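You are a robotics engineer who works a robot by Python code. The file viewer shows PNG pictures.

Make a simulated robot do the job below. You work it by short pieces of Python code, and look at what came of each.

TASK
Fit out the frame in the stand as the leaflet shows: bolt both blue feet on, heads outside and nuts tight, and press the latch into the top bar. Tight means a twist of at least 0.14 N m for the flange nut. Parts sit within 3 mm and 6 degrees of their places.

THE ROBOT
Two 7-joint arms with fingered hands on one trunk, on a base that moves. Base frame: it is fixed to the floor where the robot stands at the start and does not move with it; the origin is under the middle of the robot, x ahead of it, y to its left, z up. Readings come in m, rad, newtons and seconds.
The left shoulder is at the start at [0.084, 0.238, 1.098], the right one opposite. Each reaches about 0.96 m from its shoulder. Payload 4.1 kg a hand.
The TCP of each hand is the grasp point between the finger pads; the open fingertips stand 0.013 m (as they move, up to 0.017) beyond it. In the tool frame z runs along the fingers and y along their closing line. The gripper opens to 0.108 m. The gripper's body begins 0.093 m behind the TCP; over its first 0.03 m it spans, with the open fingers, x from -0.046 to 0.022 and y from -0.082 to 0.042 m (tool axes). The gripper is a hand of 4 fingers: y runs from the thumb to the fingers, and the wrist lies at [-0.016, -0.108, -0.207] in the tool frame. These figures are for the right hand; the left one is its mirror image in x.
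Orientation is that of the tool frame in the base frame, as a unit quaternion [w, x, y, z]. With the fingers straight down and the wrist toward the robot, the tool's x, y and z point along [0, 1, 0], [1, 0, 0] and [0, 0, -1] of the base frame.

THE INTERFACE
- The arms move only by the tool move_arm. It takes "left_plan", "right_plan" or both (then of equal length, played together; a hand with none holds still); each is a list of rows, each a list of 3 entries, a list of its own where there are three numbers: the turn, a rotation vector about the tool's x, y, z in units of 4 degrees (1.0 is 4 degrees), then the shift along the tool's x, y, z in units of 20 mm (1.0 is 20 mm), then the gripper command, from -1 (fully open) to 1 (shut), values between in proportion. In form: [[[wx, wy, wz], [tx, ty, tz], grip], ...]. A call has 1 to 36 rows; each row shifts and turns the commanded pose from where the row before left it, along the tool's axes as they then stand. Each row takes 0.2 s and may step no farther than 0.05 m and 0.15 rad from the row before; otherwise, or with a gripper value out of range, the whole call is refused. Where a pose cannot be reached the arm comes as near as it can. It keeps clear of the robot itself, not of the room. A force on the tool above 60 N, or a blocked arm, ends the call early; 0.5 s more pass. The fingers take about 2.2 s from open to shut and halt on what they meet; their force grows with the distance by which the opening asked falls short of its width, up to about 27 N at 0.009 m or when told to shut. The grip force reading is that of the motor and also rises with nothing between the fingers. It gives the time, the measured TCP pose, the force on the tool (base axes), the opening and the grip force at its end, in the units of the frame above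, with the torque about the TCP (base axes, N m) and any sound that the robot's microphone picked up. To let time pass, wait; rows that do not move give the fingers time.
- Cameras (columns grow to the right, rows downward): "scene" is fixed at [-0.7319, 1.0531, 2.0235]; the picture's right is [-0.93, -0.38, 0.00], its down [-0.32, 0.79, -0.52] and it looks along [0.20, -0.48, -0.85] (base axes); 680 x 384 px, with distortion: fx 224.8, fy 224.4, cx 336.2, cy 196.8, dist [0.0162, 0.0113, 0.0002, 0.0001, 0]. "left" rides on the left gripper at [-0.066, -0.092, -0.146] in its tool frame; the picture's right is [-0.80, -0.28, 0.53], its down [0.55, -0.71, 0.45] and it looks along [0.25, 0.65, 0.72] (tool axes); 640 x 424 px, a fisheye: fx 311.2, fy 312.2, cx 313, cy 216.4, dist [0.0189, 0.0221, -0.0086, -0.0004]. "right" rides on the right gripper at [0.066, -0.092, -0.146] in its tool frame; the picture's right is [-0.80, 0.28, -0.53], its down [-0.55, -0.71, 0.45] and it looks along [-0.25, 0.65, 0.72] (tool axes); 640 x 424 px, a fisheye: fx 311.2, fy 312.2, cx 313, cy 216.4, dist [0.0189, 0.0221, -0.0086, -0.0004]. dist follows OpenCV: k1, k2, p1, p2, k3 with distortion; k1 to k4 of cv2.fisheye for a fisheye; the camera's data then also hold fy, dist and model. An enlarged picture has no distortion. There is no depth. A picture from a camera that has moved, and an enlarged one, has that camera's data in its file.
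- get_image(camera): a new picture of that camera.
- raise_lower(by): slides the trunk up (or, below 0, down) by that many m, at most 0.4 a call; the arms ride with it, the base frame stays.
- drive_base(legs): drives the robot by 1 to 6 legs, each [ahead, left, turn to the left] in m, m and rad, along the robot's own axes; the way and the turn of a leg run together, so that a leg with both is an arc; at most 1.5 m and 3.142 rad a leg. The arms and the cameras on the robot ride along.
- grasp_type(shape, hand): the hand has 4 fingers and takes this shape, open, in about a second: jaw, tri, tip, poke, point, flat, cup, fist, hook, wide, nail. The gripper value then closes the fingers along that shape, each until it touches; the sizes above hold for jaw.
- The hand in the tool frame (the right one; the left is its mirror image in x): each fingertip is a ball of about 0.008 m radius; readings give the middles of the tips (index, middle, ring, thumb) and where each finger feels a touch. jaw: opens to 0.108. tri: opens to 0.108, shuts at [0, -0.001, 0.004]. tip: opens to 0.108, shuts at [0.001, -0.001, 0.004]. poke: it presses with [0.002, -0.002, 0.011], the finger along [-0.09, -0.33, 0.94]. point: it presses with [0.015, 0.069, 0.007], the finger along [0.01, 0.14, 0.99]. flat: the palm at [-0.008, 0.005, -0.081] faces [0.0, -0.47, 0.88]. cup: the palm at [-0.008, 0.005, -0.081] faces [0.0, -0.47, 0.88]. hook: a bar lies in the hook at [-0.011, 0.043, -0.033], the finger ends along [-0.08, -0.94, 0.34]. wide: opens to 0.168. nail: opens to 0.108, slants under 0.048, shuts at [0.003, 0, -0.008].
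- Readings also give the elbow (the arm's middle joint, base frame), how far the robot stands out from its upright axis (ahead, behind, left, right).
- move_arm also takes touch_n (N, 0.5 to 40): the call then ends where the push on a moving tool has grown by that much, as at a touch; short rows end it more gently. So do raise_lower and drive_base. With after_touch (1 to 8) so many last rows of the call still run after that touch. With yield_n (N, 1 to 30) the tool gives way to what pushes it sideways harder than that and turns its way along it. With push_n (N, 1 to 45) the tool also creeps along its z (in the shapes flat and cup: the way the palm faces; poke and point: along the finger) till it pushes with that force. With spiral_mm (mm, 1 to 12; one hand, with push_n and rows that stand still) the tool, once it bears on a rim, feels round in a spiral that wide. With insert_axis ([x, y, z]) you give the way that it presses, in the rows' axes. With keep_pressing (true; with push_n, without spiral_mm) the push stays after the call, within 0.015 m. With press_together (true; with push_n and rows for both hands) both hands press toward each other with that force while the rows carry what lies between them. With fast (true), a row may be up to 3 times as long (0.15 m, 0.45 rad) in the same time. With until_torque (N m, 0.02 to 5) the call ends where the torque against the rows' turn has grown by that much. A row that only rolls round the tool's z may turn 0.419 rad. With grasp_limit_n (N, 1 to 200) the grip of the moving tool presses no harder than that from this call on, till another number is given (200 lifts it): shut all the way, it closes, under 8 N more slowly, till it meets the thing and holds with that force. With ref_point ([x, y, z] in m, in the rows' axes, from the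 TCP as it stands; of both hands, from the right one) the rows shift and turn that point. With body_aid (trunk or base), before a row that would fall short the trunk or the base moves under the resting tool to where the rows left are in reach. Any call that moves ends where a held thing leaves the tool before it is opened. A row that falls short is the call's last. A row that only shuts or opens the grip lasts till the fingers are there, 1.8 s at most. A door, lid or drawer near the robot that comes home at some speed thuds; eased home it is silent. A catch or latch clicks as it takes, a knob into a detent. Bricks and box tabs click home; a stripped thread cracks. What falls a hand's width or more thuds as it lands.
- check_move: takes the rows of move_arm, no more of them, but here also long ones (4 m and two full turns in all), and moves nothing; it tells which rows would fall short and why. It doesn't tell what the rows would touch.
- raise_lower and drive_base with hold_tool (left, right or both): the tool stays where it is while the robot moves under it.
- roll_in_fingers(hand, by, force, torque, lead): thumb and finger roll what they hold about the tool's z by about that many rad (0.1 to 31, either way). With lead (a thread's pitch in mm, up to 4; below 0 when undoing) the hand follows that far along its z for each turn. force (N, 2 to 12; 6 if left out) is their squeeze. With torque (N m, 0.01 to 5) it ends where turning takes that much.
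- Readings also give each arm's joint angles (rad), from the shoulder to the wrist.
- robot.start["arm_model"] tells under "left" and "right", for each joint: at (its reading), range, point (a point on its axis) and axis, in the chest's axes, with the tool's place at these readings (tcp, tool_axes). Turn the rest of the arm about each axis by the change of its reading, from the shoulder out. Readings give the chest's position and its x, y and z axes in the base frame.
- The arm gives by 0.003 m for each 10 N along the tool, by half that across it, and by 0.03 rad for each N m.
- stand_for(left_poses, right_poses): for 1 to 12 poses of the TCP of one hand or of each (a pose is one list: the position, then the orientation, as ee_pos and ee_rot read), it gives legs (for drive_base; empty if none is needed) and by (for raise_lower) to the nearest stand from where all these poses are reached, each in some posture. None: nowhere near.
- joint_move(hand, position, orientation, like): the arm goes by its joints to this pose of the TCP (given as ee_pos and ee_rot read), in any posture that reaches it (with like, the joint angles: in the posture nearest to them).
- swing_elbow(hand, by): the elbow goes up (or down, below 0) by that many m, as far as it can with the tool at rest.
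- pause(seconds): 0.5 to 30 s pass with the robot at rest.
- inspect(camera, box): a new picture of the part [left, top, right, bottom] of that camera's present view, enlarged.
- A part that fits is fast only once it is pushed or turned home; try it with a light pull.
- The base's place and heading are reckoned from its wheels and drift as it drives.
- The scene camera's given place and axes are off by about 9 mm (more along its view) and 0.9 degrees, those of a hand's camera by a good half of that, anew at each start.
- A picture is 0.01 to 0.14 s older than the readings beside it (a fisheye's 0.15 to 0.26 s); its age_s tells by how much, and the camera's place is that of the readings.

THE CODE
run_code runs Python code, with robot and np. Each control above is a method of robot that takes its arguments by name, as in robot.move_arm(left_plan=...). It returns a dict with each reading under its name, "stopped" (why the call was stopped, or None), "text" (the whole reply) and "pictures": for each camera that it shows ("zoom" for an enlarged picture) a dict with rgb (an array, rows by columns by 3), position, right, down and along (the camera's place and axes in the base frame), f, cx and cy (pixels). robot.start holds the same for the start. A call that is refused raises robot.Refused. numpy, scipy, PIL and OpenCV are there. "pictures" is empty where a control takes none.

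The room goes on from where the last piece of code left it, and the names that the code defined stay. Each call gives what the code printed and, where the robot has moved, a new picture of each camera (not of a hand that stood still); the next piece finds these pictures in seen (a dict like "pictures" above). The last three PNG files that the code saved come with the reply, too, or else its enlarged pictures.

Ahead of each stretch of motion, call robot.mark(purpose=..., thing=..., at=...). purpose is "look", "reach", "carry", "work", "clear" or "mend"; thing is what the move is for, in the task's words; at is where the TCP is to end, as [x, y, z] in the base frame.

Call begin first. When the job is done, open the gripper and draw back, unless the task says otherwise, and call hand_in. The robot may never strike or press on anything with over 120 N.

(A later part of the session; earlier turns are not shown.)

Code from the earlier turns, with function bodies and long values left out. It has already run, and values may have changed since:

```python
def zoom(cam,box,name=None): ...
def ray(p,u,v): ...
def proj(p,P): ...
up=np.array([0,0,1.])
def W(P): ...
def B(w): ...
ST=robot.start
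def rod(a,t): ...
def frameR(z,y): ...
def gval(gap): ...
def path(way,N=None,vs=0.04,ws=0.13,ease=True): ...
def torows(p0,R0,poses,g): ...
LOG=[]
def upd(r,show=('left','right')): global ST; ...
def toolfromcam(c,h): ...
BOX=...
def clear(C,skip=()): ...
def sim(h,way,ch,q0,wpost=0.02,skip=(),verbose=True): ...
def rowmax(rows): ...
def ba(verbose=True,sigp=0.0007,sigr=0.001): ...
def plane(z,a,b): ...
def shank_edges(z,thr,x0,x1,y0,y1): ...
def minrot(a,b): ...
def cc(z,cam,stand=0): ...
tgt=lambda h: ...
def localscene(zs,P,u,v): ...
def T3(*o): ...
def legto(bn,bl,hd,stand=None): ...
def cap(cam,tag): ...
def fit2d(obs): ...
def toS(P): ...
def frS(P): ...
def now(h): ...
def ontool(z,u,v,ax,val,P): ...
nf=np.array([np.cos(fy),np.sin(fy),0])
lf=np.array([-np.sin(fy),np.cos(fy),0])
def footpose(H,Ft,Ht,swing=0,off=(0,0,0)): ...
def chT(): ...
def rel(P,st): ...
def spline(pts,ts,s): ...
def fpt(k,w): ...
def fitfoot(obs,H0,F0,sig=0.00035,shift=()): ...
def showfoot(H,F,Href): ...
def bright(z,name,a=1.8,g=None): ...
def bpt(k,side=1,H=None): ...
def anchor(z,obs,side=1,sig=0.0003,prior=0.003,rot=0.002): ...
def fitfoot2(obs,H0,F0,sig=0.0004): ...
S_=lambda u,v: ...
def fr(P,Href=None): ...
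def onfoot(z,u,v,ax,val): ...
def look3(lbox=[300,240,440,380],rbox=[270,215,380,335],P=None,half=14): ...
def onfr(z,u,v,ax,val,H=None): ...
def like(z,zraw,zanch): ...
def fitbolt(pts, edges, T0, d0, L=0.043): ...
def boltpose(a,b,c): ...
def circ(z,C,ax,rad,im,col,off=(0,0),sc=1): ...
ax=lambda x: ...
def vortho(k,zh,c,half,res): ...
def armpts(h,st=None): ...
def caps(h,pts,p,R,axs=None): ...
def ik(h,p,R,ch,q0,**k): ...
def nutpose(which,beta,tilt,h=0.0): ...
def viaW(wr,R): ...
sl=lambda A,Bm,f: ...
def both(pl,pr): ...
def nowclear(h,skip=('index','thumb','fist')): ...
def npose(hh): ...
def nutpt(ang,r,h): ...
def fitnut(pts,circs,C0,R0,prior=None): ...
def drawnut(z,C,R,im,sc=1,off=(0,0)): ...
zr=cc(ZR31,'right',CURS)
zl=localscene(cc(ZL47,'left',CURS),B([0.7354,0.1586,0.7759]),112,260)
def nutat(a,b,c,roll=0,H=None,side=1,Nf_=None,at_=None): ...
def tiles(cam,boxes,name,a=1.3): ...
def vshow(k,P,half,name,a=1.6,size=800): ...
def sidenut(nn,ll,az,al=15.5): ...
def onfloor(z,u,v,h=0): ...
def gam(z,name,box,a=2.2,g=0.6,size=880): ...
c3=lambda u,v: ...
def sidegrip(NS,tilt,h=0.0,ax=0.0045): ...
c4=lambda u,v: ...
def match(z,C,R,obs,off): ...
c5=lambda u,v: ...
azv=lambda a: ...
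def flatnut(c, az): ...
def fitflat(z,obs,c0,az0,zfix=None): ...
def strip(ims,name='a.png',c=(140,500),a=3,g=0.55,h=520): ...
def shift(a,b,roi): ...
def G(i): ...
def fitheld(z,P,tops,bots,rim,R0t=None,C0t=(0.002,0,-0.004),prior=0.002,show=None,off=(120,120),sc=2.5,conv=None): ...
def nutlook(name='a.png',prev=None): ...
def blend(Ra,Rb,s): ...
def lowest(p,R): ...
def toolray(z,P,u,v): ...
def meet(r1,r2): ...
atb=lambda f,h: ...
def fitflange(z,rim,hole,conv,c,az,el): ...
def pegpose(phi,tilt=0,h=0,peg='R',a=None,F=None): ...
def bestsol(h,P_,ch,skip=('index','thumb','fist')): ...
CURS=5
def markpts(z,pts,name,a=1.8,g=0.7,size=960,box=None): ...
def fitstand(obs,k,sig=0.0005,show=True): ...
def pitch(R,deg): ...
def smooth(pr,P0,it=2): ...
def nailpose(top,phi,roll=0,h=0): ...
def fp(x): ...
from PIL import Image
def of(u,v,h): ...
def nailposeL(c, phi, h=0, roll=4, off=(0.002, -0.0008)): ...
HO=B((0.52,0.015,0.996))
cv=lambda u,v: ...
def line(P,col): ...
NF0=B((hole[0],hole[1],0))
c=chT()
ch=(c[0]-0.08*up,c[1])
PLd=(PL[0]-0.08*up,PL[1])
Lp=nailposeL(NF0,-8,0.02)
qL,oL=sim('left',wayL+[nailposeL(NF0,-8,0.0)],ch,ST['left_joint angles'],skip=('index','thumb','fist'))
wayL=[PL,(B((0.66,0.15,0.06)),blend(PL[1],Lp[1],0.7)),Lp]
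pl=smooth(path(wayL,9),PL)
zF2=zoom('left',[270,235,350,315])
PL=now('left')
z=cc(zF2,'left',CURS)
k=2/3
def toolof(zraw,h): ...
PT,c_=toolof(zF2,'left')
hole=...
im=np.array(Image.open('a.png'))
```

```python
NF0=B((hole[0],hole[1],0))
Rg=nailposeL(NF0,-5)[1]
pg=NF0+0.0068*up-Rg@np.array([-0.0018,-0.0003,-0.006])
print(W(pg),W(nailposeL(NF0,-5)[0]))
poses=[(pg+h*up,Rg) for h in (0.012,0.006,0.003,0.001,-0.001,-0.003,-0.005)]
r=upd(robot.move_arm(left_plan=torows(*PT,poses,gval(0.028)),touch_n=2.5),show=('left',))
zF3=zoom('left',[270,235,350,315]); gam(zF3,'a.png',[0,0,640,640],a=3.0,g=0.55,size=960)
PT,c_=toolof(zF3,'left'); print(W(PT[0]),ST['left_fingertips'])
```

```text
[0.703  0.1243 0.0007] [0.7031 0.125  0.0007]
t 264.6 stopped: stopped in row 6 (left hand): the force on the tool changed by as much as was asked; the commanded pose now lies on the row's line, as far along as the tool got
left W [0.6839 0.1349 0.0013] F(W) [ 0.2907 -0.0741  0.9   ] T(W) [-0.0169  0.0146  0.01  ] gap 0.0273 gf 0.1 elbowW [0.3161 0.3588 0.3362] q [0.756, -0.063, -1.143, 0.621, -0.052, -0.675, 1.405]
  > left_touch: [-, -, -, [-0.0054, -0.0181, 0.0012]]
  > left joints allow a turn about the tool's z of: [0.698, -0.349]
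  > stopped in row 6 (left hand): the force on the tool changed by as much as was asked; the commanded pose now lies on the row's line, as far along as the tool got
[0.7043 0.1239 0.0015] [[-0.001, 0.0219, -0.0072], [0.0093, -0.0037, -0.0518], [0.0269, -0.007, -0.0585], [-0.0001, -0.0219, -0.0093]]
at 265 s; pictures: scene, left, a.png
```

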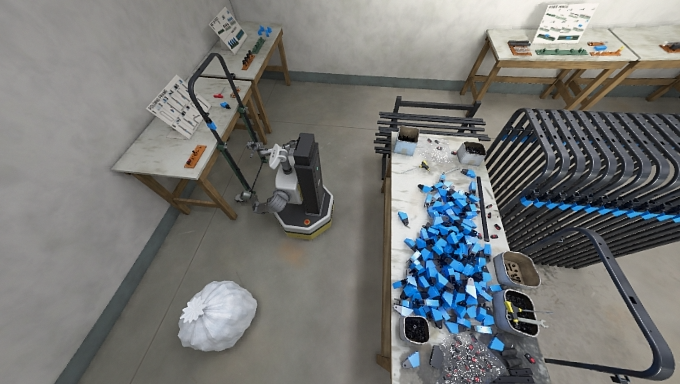

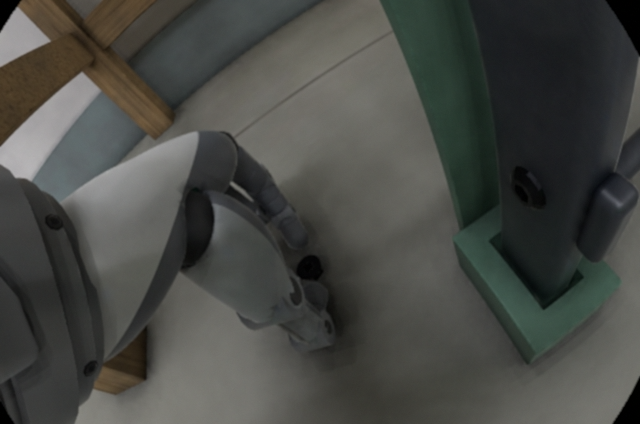

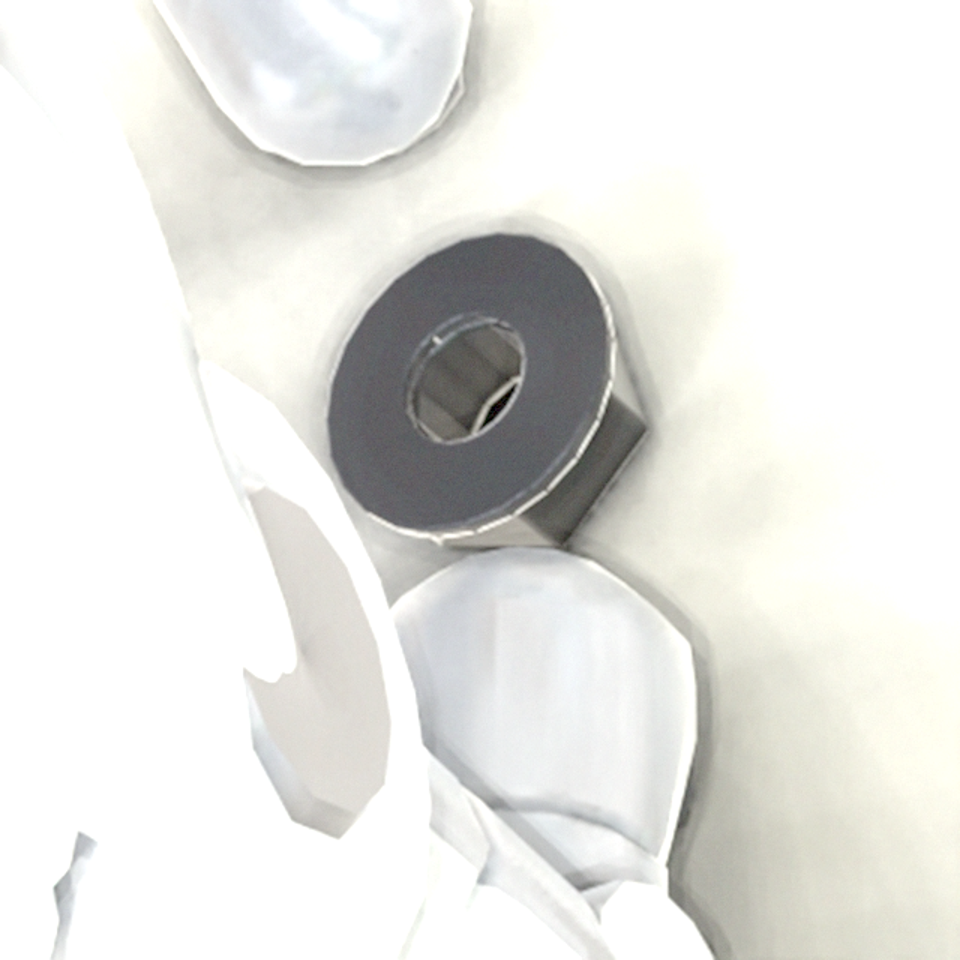

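```python
z=cc(zF3,'left',CURS)
for h0 in (0.0,0.001,-0.001):
    hole=onfloor(z,466*k,378*k,0.0068+h0)
    print(h0,hole,(PT[1].T@(B(hole)-PT[0])*1000).round(1),np.mean([np.linalg.norm(onfloor(z,u*k,v*k,0.0068+h0)-hole) for u,v in [(329,415),(345,340),(420,258),(505,234),(580,268),(611,340),(585,440),(500,515),(415,530),(350,490)]]))
print(PT[1].T@(-up))
```

```text
0.0 [0.7035 0.1226 0.0068] [-1.7 -0.3 -5.2] 0.008521969014860482
0.001 [0.7027 0.1223 0.0078] [-2.1 -1.  -6.3] 0.008462601703779686
-0.001 [0.7043 0.123  0.0058] [-1.2  0.4 -4.2] 0.008581336325941224
[ 0.0715 -0.0734  0.9947]
at 265 s; pictures: none, as the robot has not moved
```

```python
Z=[0,0,0]
r=upd(robot.move_arm(left_plan=[[Z,Z,1.0]]*2,push_n=3,grasp_limit_n=5),show=('left',))
print(ST['left_fingertips'])
zG0=zoom('left',[285,245,335,295])
PT=now('left')
if 0.009<ST['left_finger_gap']<0.02:
    r=upd(robot.move_arm(left_plan=torows(*PT,[(PT[0]+h*up,PT[1]) for h in (0.004,0.012,0.02)],1.0)),show=('left',))
    print(ST['left_fingertips'])
zG1=zoom('left',[285,245,335,295])
strip([zG0['rgb'],zG1['rgb']],'a.png',c=(100,540),a=3,h=640)
```

```text
t 269.2 stopped: None
left W [0.6836 0.1344 0.0017] F(W) [-0.114  1.577  2.8  ] T(W) [-0.0025 -0.0097 -0.04  ] gap 0.0124 gf 5.0 elbowW [0.3162 0.3579 0.3365] q [0.756, -0.063, -1.143, 0.623, -0.056, -0.677, 1.408]
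  > left_touch: [[-0.0033, 0.0079, -0.0041], -, -, [-0.0011, -0.0063, -0.0062]]
  > left joints allow a turn about the tool's z of: [0.698, -0.349]
[[-0.0031, 0.014, -0.0085], [0.0088, -0.0044, -0.0601], [0.0266, -0.0063, -0.0684], [-0.001, -0.0134, -0.0102]]
t 270.7 stopped: None
left W [0.6843 0.1354 0.0196] F(W) [0.2679 0.2413 0.2   ] T(W) [-0.0097  0.0025  0.01  ] gap 0.009 gf 5.1 elbowW [0.3206 0.3782 0.3343] q [0.759, -0.007, -1.169, 0.757, -0.01, -0.761, 1.4]
  > left_touch: [[0.0006, 0.0084, -0.001], -, -, [0.0029, -0.0057, -0.0013]]
  > left joints allow a turn about the tool's z of: [0.873, -0.524]
[[-0.0026, 0.0108, -0.007], [0.0092, -0.0036, -0.0604], [0.0278, -0.0047, -0.0694], [-0.0019, -0.0121, -0.0108]]
at 271 s; pictures: scene, left, a.png
```

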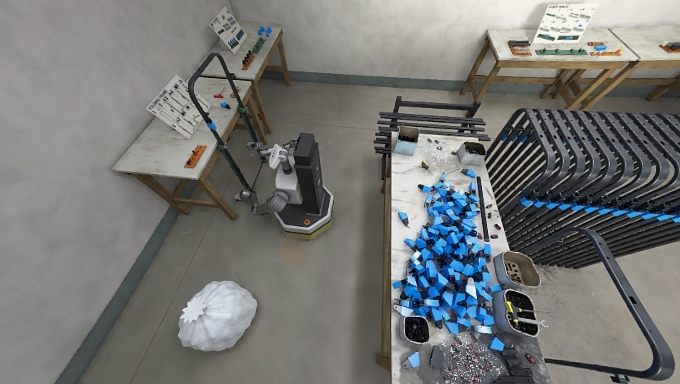

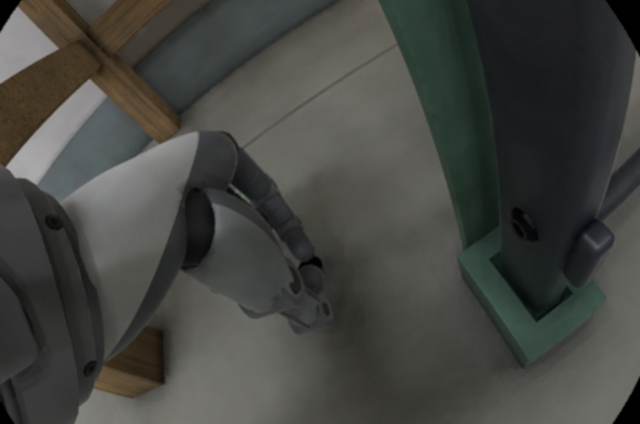

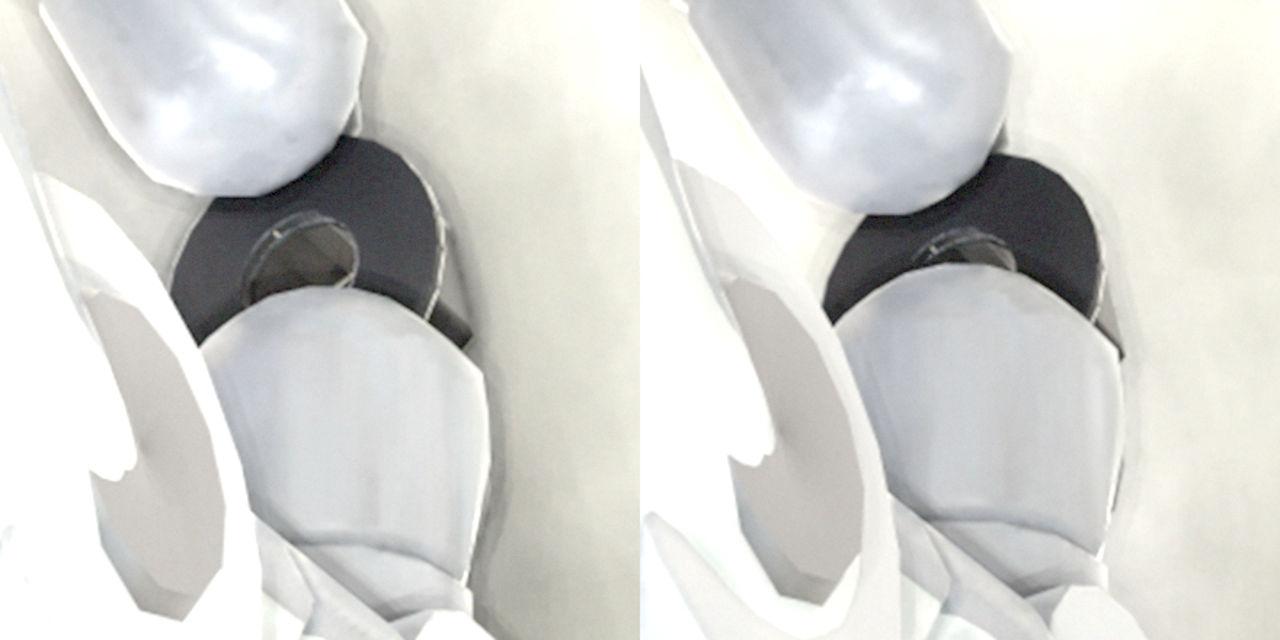

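```python
import time
time.sleep(2.5)
zG2=zoom('left',[285,245,335,295])
strip([zG1['rgb'],zG2['rgb']],'a.png',c=(150,450),a=4,h=700)
print(shift(zG1['rgb'],zG2['rgb'],(380,200,430,270)))
```

```text
[3.95 0.49]
at 273 s; pictures: a.png
```

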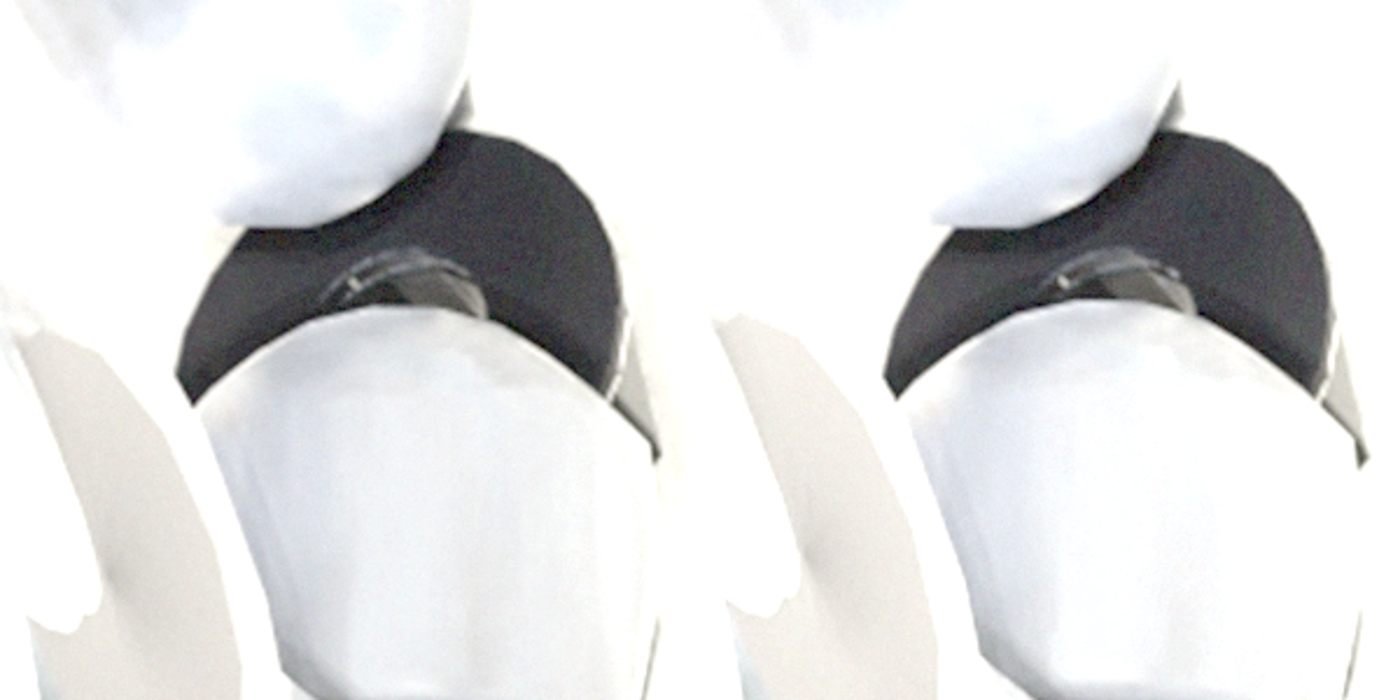

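```python
zG3=zoom('left',[285,245,335,295])
print('nut',shift(zG2['rgb'],zG3['rgb'],(380,200,430,270)),'thumb',shift(zG2['rgb'],zG3['rgb'],(400,330,460,420)),'index',shift(zG2['rgb'],zG3['rgb'],(300,60,370,140)))
gam(zG3,'a.png',[170,110,490,430],a=4,g=0.55,size=960)
PT,c_=toolof(zG3,'left')
```

```text
nut [3.03 4.47] thumb [2.37 3.41] index [1.2  1.84]
at 276 s; pictures: a.png
```

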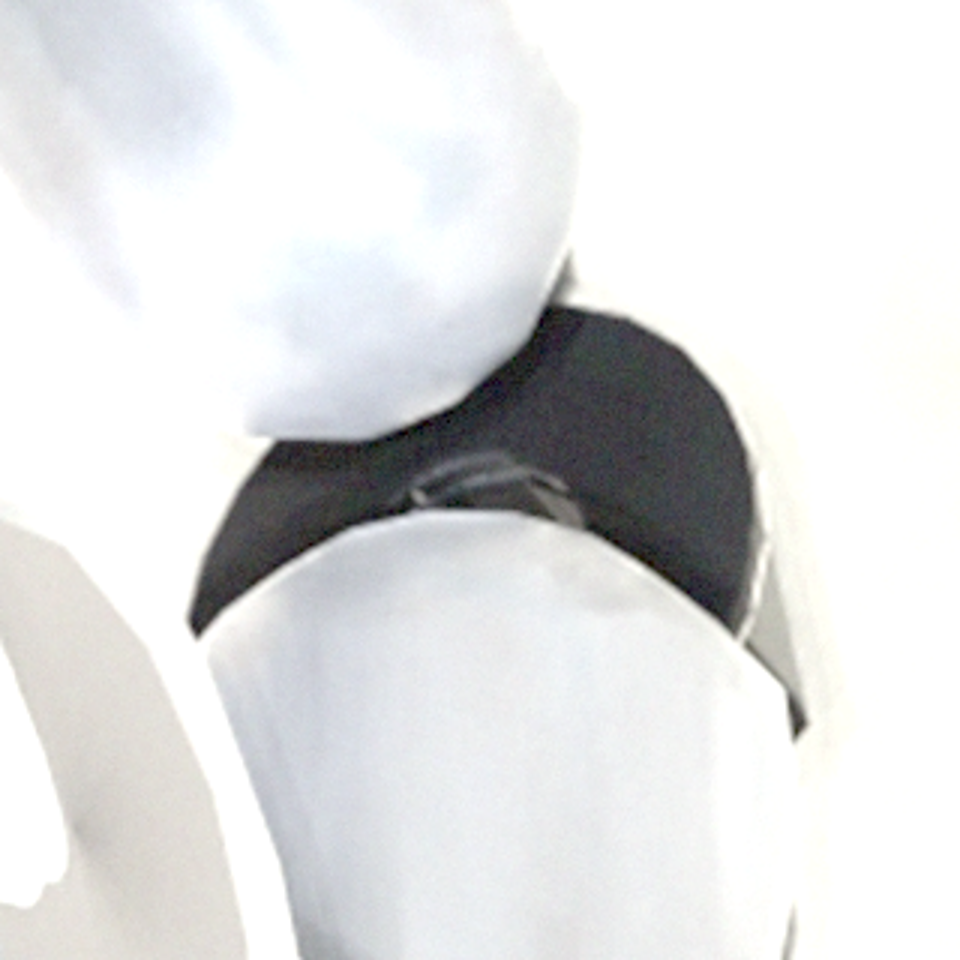

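```python
PL=now('left')
robot.mark(purpose="carry",thing="flange nut",at=[float(x) for x in HO])
wayL=[PL,(B((0.665,0.155,0.07)),PL[1]),(B((0.55,0.21,0.18)),rod(up,np.radians(-12))@PL[1])]
qL,oL=sim('left',wayL,chT(),ST['left_joint angles'],skip=('index','thumb'))
pl=smooth(path(wayL,9),PL)
r=upd(robot.move_arm(left_plan=torows(*PL,pl,1.0)),show=('left',))
zs=[zG3['rgb'],zoom('left',[285,245,335,295])['rgb']]
if 0.006<ST['left_finger_gap']<0.014:
    r=upd(robot.raise_lower(by=0.4),show=('left',))
    r=upd(robot.grasp_type(shape='tip',hand='right'))
    print(ST['left_fingertips'],ST['right_fingertips'])
    zs.append(zoom('left',[285,245,335,295])['rgb'])
strip(zs,'a.png',c=(150,480),a=3,h=480)
```

```text
left err 0.000 margin 0.47 q [ 0.52  0.47 -1.09  1.97  0.07 -1.32  1.13] elbow [0.29 0.57 0.31] (np.float64(0.025), 'cam', 'standL', [0.69, 0.14, 0.04])
t 280.4 stopped: None
left W [0.5278 0.2172 0.1799] F(W) [-0.4655 -1.0165 -0.5   ] T(W) [-0.0146 -0.0169  0.01  ] gap 0.0056 gf 5.2 elbowW [0.2776 0.5815 0.3276] q [0.569, 0.504, -1.147, 1.988, 0.086, -1.321, 1.194]
  > left_touch: [[0.0016, 0.0065, -0.0003], -, -, [0.003, -0.0062, -0.0009]]
  > left joints allow a turn about the tool's z of: [1.222, -1.047]
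at 281 s; pictures: scene, left, a.png
```

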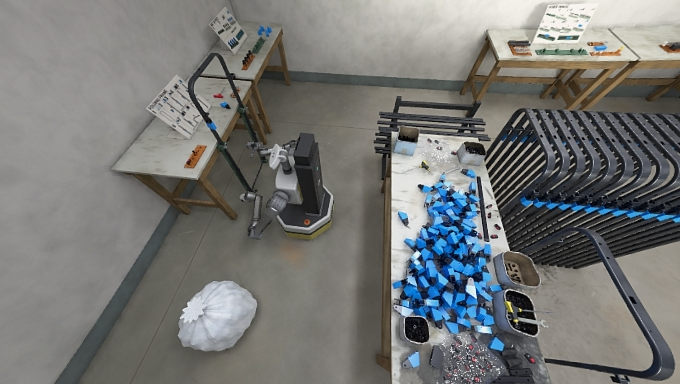

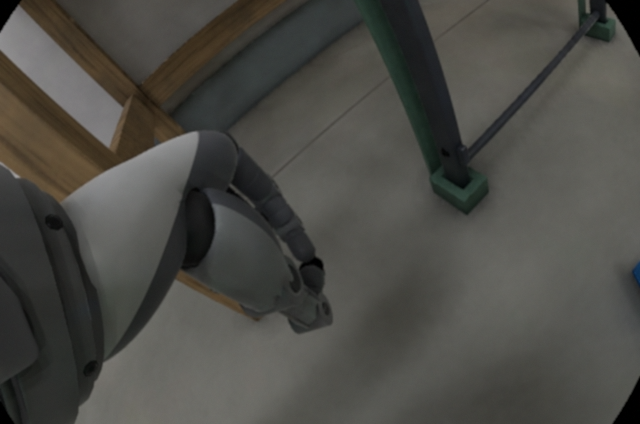

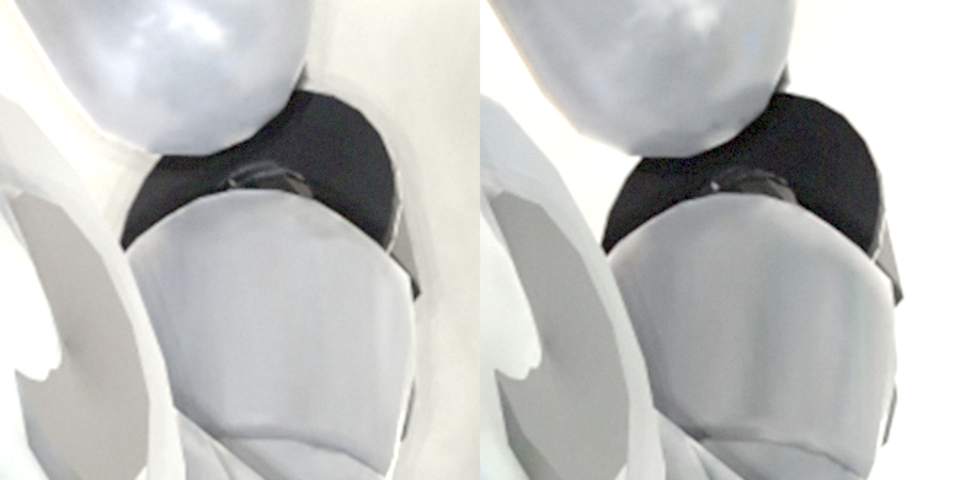

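```python
def held(h):
    return h+'_touch' in LOG[-1] and LOG[-1][h+'_touch'] is not None and str(LOG[-1][h+'_touch']).count('[')>=3
r=upd(robot.raise_lower(by=0.4),show=('left',))
r=upd(robot.grasp_type(shape='tip',hand='right'))
print(ST['left_fingertips'],ST['right_fingertips'],held('left'),repr(r.get('left_touch')))
zs=[zs[-1],zoom('left',[285,245,335,295])['rgb']]
PL=now('left'); PR=now('right')
Rtk=frameR(lf,up)@rod(np.array([1.,0,0]),np.radians(0))
Rtk=frameR(np.cos(np.radians(6))*lf+np.sin(np.radians(6))*up,up)
# giver: the nut's axis (tool frame) is to lie along -lf
ax_t=np.array([0.05,-0.10,0.99]); ax_t/=np.linalg.norm(ax_t)
yL=np.cos(np.radians(15))*nf-np.sin(np.radians(15))*up
Rgv=frameR(-lf,yL)@minrot(ax_t,[0,0,1])
print(Rgv.T@(-lf))
HO=B((0.52,0.015,0.996))
wayL=[PL,(B((0.52,0.19,0.76)),blend(PL[1],Rgv,0.3)),(B((0.52,0.10,0.93)),blend(PL[1],Rgv,0.8)),(HO,Rgv)]
qL,oL=sim('left',wayL,chT(),ST['left_joint angles'],skip=('index','thumb'))
qR,oR=sim('right',[PR,(HO-0.03*lf,Rtk)],chT(),ST['right_joint angles'],skip=('index','thumb'))
strip(zs,'a.png',c=(150,480),a=3,h=480)
```

```text
t 288.1 stopped: None
left W [0.5283 0.2172 0.5813] F(W) [ 0.5301 -0.7543  1.2   ] T(W) [-0.0072  0.0122  0.    ] gap 0.0046 gf 5.4 elbowW [0.2791 0.5805 0.7259] q [0.569, 0.506, -1.15, 1.988, 0.086, -1.321, 1.197]
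  > left_touch: [[0.0012, 0.0066, -0.0005], -, -, [0.0022, -0.006, -0.0012]]
t 289.1 stopped: None
left W [0.5284 0.2172 0.5818] F(W) [-0.247 -0.969 -0.4  ] T(W) [ 0.0241 -0.0268 -0.02  ] gap 0.005 gf 4.9 elbowW [0.2791 0.5805 0.7259] q [0.569, 0.506, -1.148, 1.99, 0.086, -1.321, 1.197]
right W [ 0.4652 -0.0528  0.9802] F(W) [ 0.1159 -1.1647 -0.1   ] T(W) [0.034 0.012 0.   ] gap 0.1014 gf 0.1 elbowW [ 0.1574 -0.3409  0.7962] q [0.239, 0.967, -0.367, 1.847, 0.227, 1.173, 1.264]
  > left_touch: [[0.0009, 0.0068, 0.0008], -, -, [0.0018, -0.0063, -0.0008]]
[[-0.0026, 0.0108, -0.007], [0.0092, -0.0036, -0.0604], [0.0278, -0.0047, -0.0694], [-0.0012, -0.0115, -0.0091]] [[-0.0001, 0.0607, 0.0032], [-0.0083, -0.0049, -0.0506], [-0.0271, -0.0082, -0.0599], [-0.0068, -0.0614, 0.0021]] True [[0.0009, 0.0068, 0.0008], None, None, [0.0018, -0.0063, -0.0008]]
[ 0.0502 -0.1004  0.9937]
left err 0.000 margin 0.11 q [ 0.68 -0.   -0.75  2.24  0.05 -1.26  2.25] elbow [0.33 0.39 0.72] (np.float64(0.024), 'fist', 'footL', [0.52, 0.02, 1.0])
right err 0.000 margin 0.69 q [ 0.39  0.9  -0.46  1.79  0.21  1.07  1.26] elbow [ 0.22 -0.32  0.8 ] (np.float64(0.074), 'fist', 'loopL', [0.52, -0.01, 1.0])
at 290 s; pictures: scene, right, left, a.png
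```

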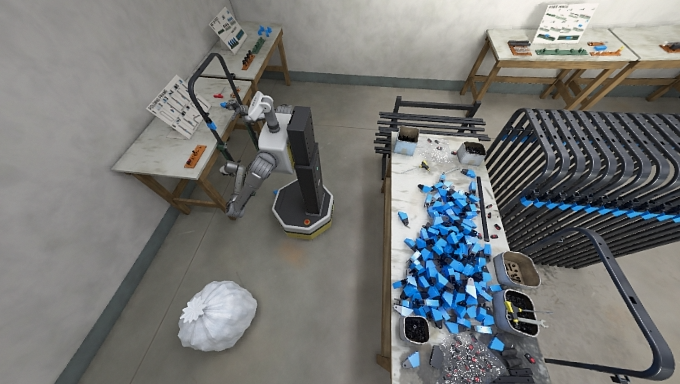

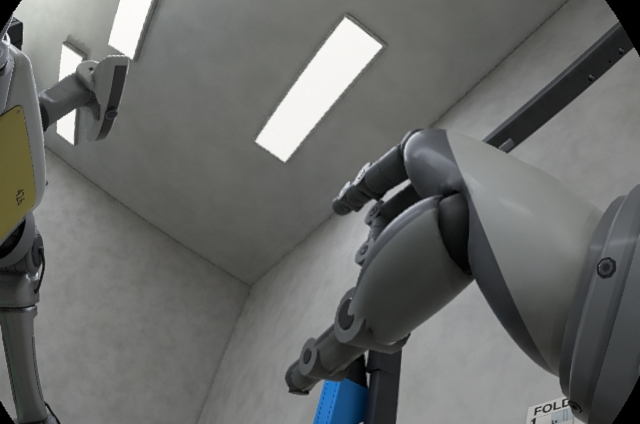

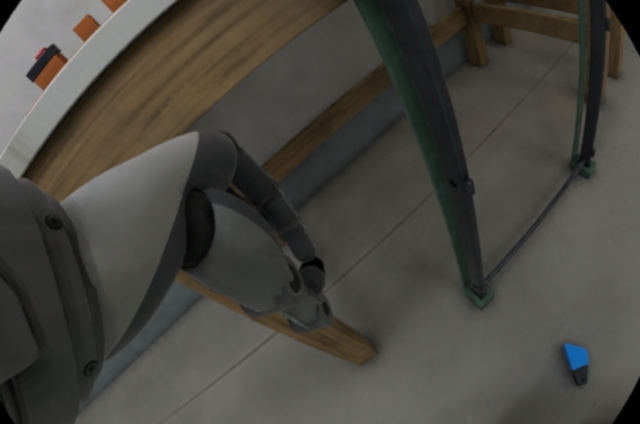

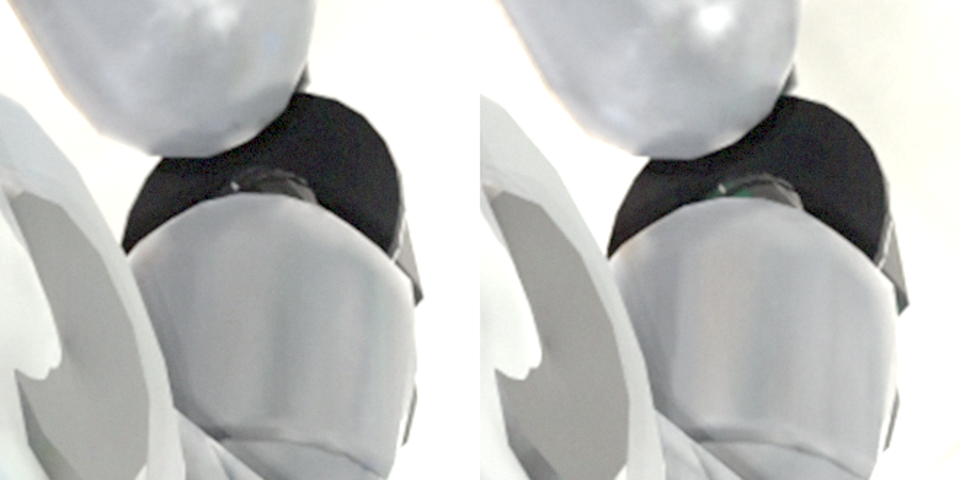

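```python
N=20
pl=smooth(path(wayL,N),PL)
pr=path([PR,(HO-0.03*lf,Rtk)],N)
print(both(pl,pr))
rl=torows(*PL,pl,1.0); rr=torows(*PR,pr,[gval(x) for x in np.r_[np.linspace(0.1,0.026,15),[0.026]*5]])
print(rowmax(rl))
r=upd(robot.move_arm(left_plan=rl,right_plan=rr))
print(ST['left_fingertips'],ST['right_fingertips'])
def look2(bl=(280,238,350,308),br=(280,238,350,308)):
    global zl,zr,PL,PR
    zl=zoom('left',bl); zr=zoom('right',br)
    PL=toolof(zl,'left')[0]; PR=toolof(zr,'right')[0]
    gam(zl,'a.png',[0,0,640,640],a=2.5,g=0.55,size=960); gam(zr,'b.png',[0,0,640,640],a=2.5,g=0.55,size=960)
look2(br=(270,245,340,315))
```

```text
(np.float64(0.054), 'thumb', 'index', 19)
(np.float64(0.09246028260701739), np.float64(0.028449317725236012))
t 296.3 stopped: None
left W [0.5005 0.0231 0.9977] F(W) [-0.8246  0.0038  1.2   ] T(W) [-0.0363  0.0196 -0.02  ] gap 0.0051 gf 5.2 elbowW [0.3415 0.4388 0.7513] q [0.775, 0.143, -0.846, 2.258, 0.033, -1.232, 2.459]
right W [ 0.5029 -0.0062  0.9953] F(W) [-0.1919  0.4617  0.2   ] T(W) [-0.0122 -0.0072  0.03  ] gap 0.0264 gf 0.1 elbowW [ 0.2106 -0.3188  0.7953] q [0.384, 0.902, -0.445, 1.808, 0.204, 1.073, 1.26]
  > left_touch: [[0.001, 0.0067, -0.0002], -, -, [0.0016, -0.0065, -0.0007]]
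  > left joints allow a turn about the tool's z of: [6.283, -1.222]
  > right joints allow a turn about the tool's z of: [1.92, -5.236]
[[-0.0026, 0.0108, -0.007], [0.0092, -0.0036, -0.0604], [0.0278, -0.0047, -0.0694], [-0.0012, -0.0115, -0.0091]] [[0.0005, 0.0205, 0.0041], [-0.0083, -0.0049, -0.0506], [-0.0273, -0.0081, -0.0591], [-0.0011, -0.022, 0.0036]]
at 296 s; pictures: scene, right, left, a.png, b.png
```

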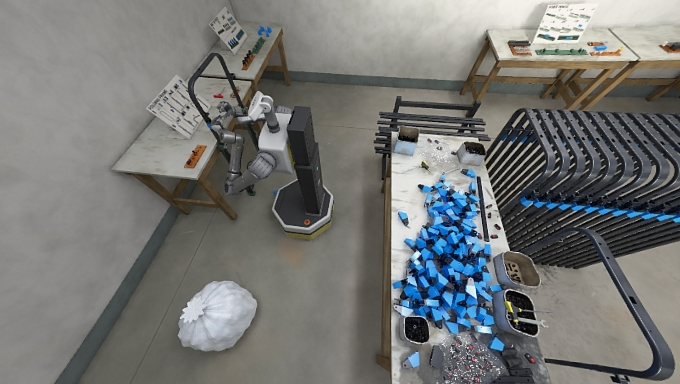

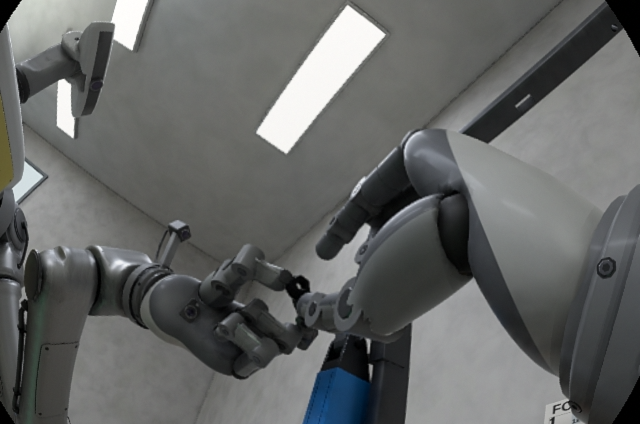

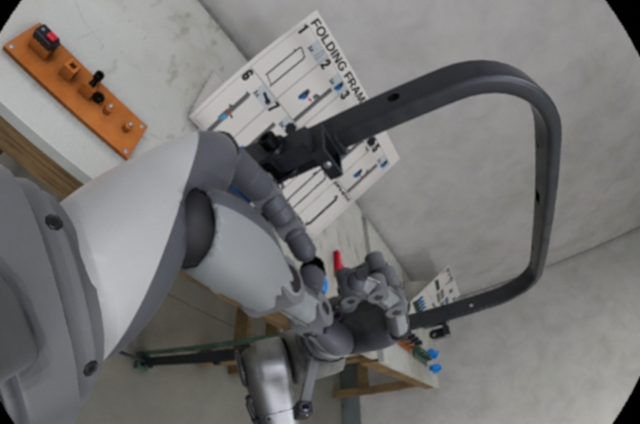

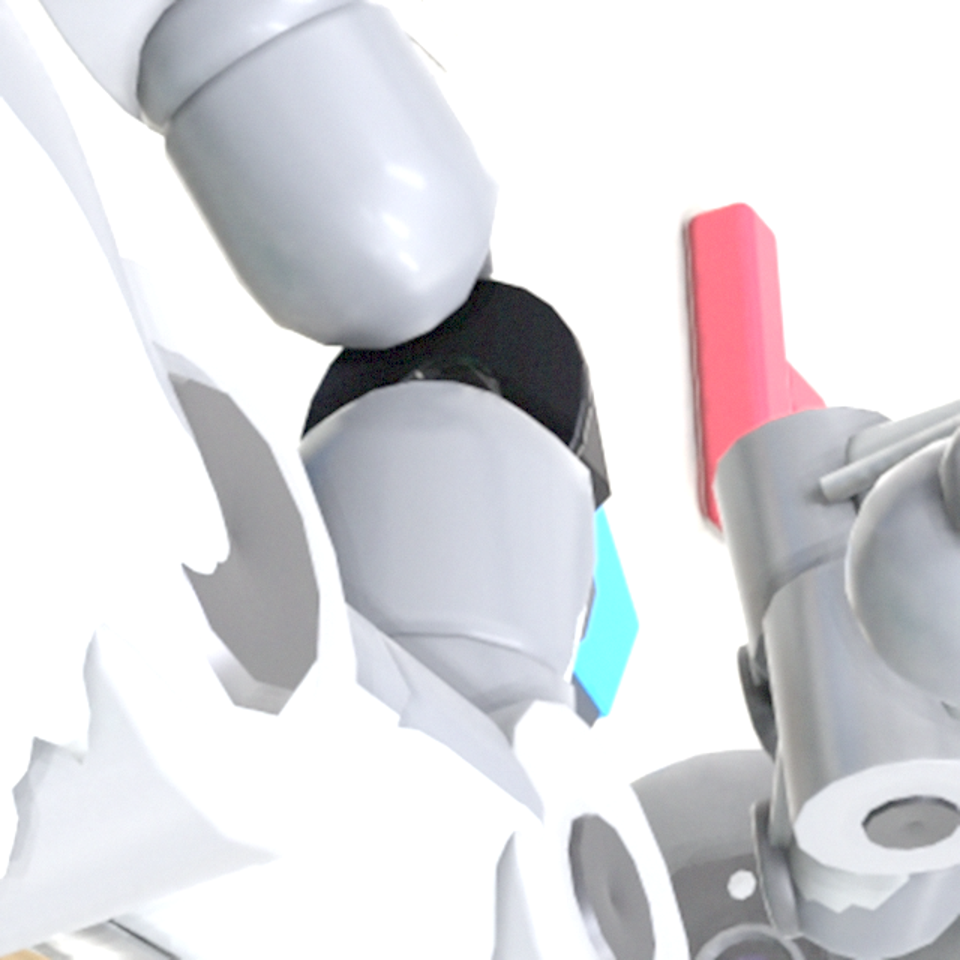

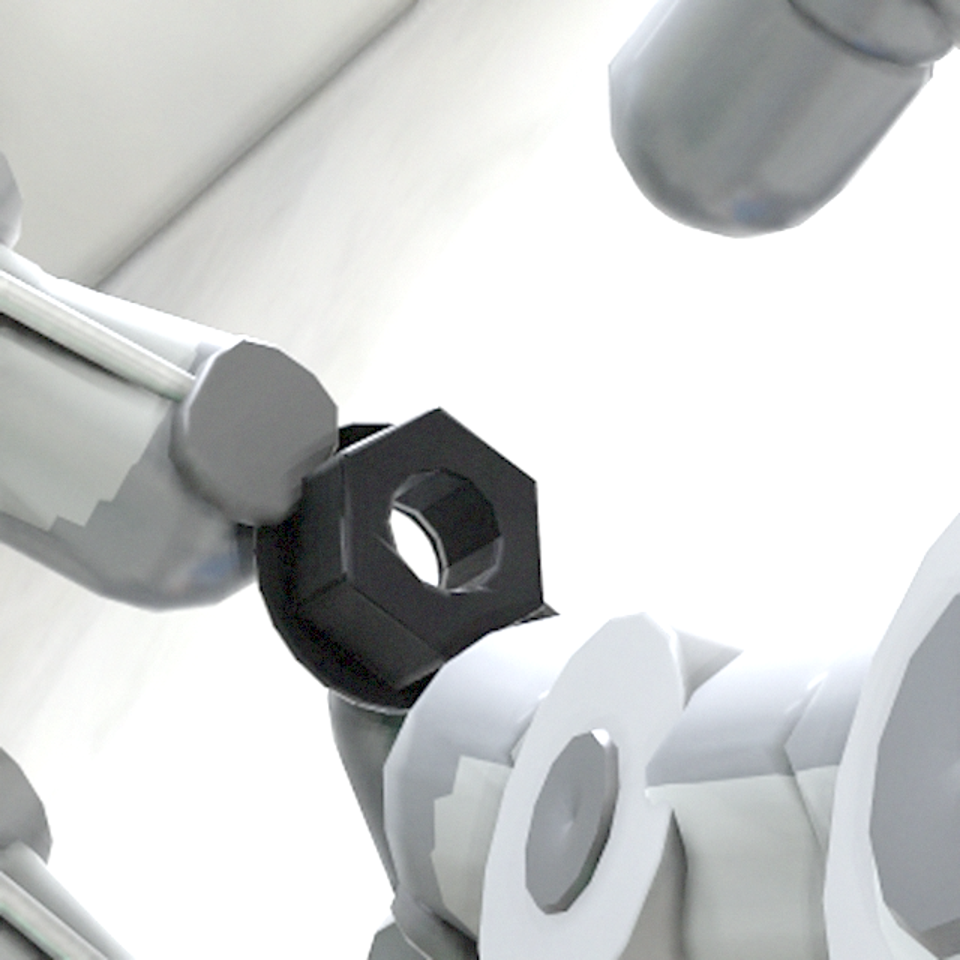

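```python
cv=lambda u,v:((u+0.5)*2/3-0.5,(v+0.5)*2/3-0.5)
zR=cc(zr,'right',CURS); zLc=cc(zl,'left',CURS)
def fit2(tops,bots,rim,C0,R0,rimL=(),topsL=(),sigL=1):
    pts=match(zR,C0,R0,[(*cv(*p),0) for p in tops]+[(*cv(*p),0.006) for p in bots],np.zeros(2))
    C,R=fitnut(pts,[(zR,*cv(*p),0.0085,0.0064) for p in rim],C0,R0)
    return C,R
def rep(C,R):
    for nm,P_ in (('R',PR),('L',PL)):
        Rt=P_[1].T@R; print(nm,'hex end',(P_[1].T@(C-P_[0])*1000).round(1),'flange',(P_[1].T@(C+0.0068*R[:,2]-P_[0])*1000).round(1),'axis',Rt[:,2].round(3),'corner az',(np.degrees(np.arctan2(Rt[1,0],Rt[0,0]))%60).round(1))
    print('W axis',W(R[:,2]).round(3),'hex end',W(C).round(4))
def show(C,R):
    for z_,P_,nm in ((zLc,PL,'a.png'),(zR,PR,'b.png')):
        im=np.array(Image.open(nm)); drawnut(z_,C,R,im,1.5)
        for h,Q in (('left',PL),('right',PR)):
            for i in (0,3):
                X=Q[0]+Q[1]@np.array(ST[h+'_fingertips'][i]); circ(z_,X,(X-z_['position'])/np.linalg.norm(X-z_['position']),0.008,im,(255,140,0) if h=='left' else (0,100,255),(0,0),1.5)
        Image.fromarray(im).save(nm)
o,d=ray(zR,*cv(442,530)); C0=o+d*((PL[0]+PL[1]@np.array([-0.0015,0,0.003])-o)@d)/(d@d)
x0=PL[1][:,1]-lf*(PL[1][:,1]@lf); x0/=np.linalg.norm(x0); R0=np.stack([x0,np.cross(lf,x0),lf],1)
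Cn,Rn=fit2([(440,408),(536,482),(543,601),(345,575),(343,456)],[(301,607),(398,690)],[(255,545),(275,625),(330,688),(380,710),(350,426)],C0,R0)
rep(Cn,Rn); show(Cn,Rn)
```

```text
res [-0.8 -0.   0.2  0.1 -0.  -0.   0.7  0.5 -0.9  0.4  0.3 -0.5 -0.8 -0.5  0.9 -0.8  1.  -1.5 -0.2 -0.1  0.3  0.9  1.   0.9  0.7  0.3  0.   0.1  0.1  0.2 -0.2
 -0.1]
R hex end [ 0.5  2.1 26.5] flange [ 0.3  1.8 33.3] axis [-0.036 -0.044  0.998] corner az 8.5
L hex end [-3.1 -1.4  3.2] flange [-4.  -0.6 -3.5] axis [-0.121  0.109 -0.987] corner az 36.2
W axis [0.038 0.997 0.062] hex end [0.5181 0.0127 1.001 ]
at 296 s; pictures: a.png, b.png
```

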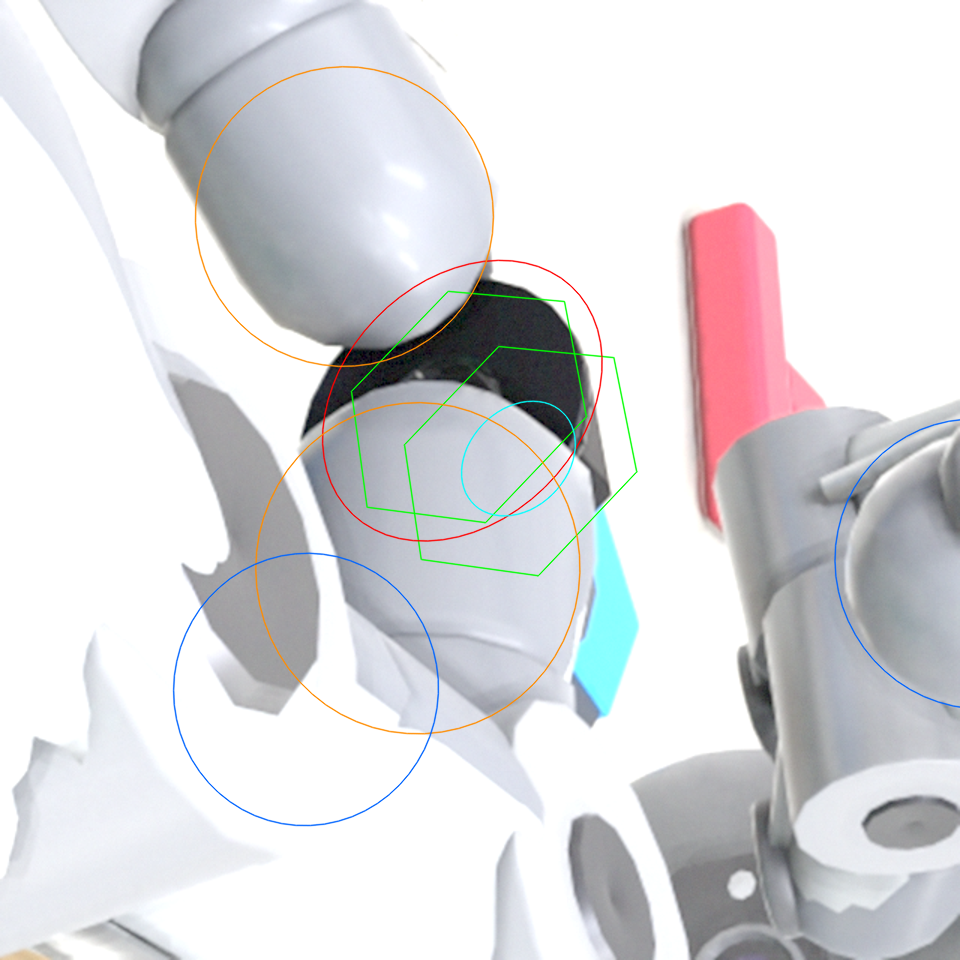

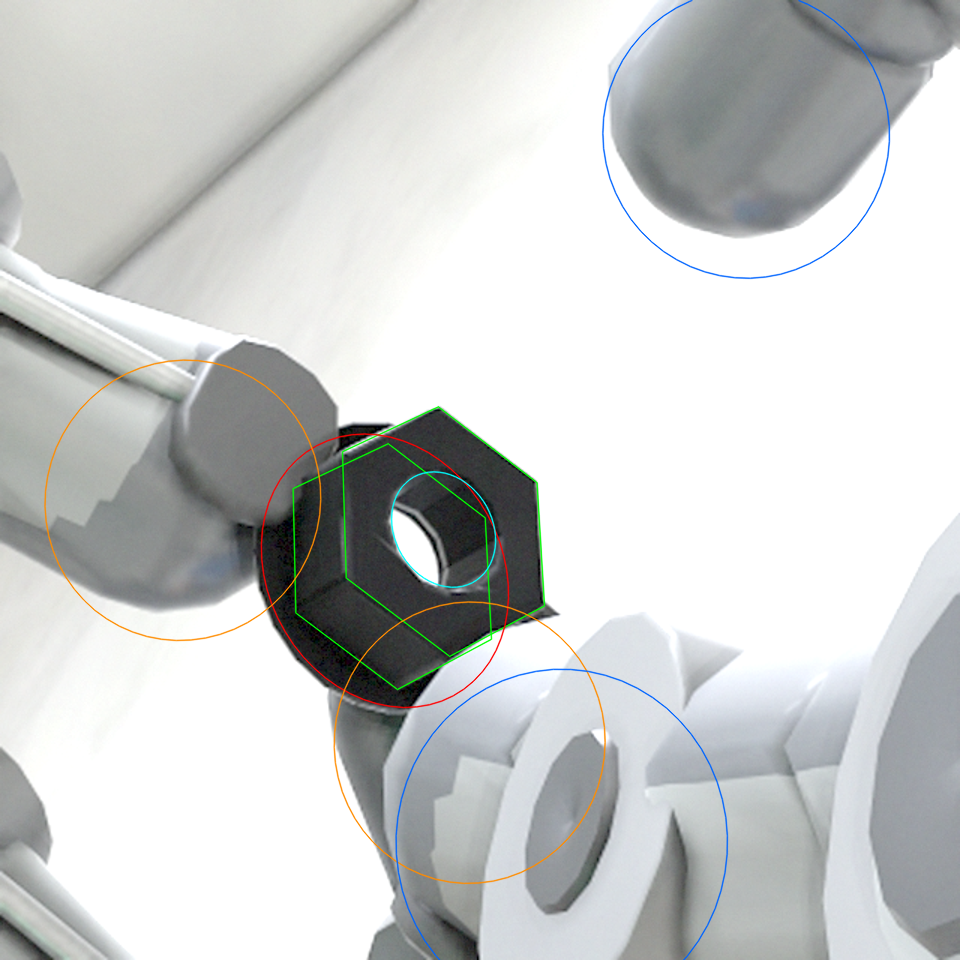

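```python
Ct=np.array([-0.0002,0.00125,0.0270]); Cw=PR[0]+PR[1]@Ct
Rt2=PR[1]@rod(np.array([0,1.,0]),np.radians(-1.2))@rod(np.array([0,0,1.]),np.radians(-5))
pt2=Cw-Rt2@np.array([0.0,-0.0006,0.0018])
print(W(Rt2[:,1]),W(pt2-PR[0]))
robot.mark(purpose="reach",thing="flange nut",at=[float(x) for x in pt2])
poses=[(pt2-d*Rt2[:,2],blend(PR[1],Rt2,s)) for d,s in ((0.019,0.5),(0.011,1),(0.005,1),(0.0015,1),(0,1))]
r=upd(robot.move_arm(right_plan=torows(*PR,poses,[gval(x) for x in (0.025,0.024,0.023,0.022,0.022)]),touch_n=3,grasp_limit_n=5))
print(ST['left_fingertips'],ST['right_fingertips'])
look2(bl=(285,238,355,308),br=(285,238,355,308))
```

```text
[-0.0892 -0.1033  0.9907] [0.0002 0.0249 0.0045]
t 298.0 stopped: None
left W [0.5005 0.0228 0.9975] F(W) [-0.0247 -0.0969  0.7   ] T(W) [-0.0388  0.0099  0.05  ] gap 0.005 gf 4.6 elbowW [0.3415 0.4388 0.7513] q [0.775, 0.141, -0.848, 2.258, 0.033, -1.232, 2.459]
right W [0.5028 0.0185 1.0002] F(W) [-0.7296 -0.4332  0.2   ] T(W) [ 0.0097 -0.0025 -0.01  ] gap 0.0226 gf 0.0 elbowW [ 0.2213 -0.3055  0.7877] q [0.415, 0.859, -0.454, 1.824, 0.159, 1.044, 1.194]
  > left_touch: [[0.0011, 0.0068, -0.0004], -, -, [0.001, -0.0052, -0.0015]]
  > right joints allow a turn about the tool's z of: [2.094, -5.236]
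[[-0.0026, 0.0108, -0.007], [0.0092, -0.0036, -0.0604], [0.0278, -0.0047, -0.0694], [-0.0012, -0.0115, -0.0091]] [[0.0004, 0.0188, 0.0033], [-0.0083, -0.0049, -0.0506], [-0.0273, -0.0081, -0.0591], [-0.0012, -0.02, 0.0029]]
at 298 s; pictures: scene, right, a.png, b.png
```

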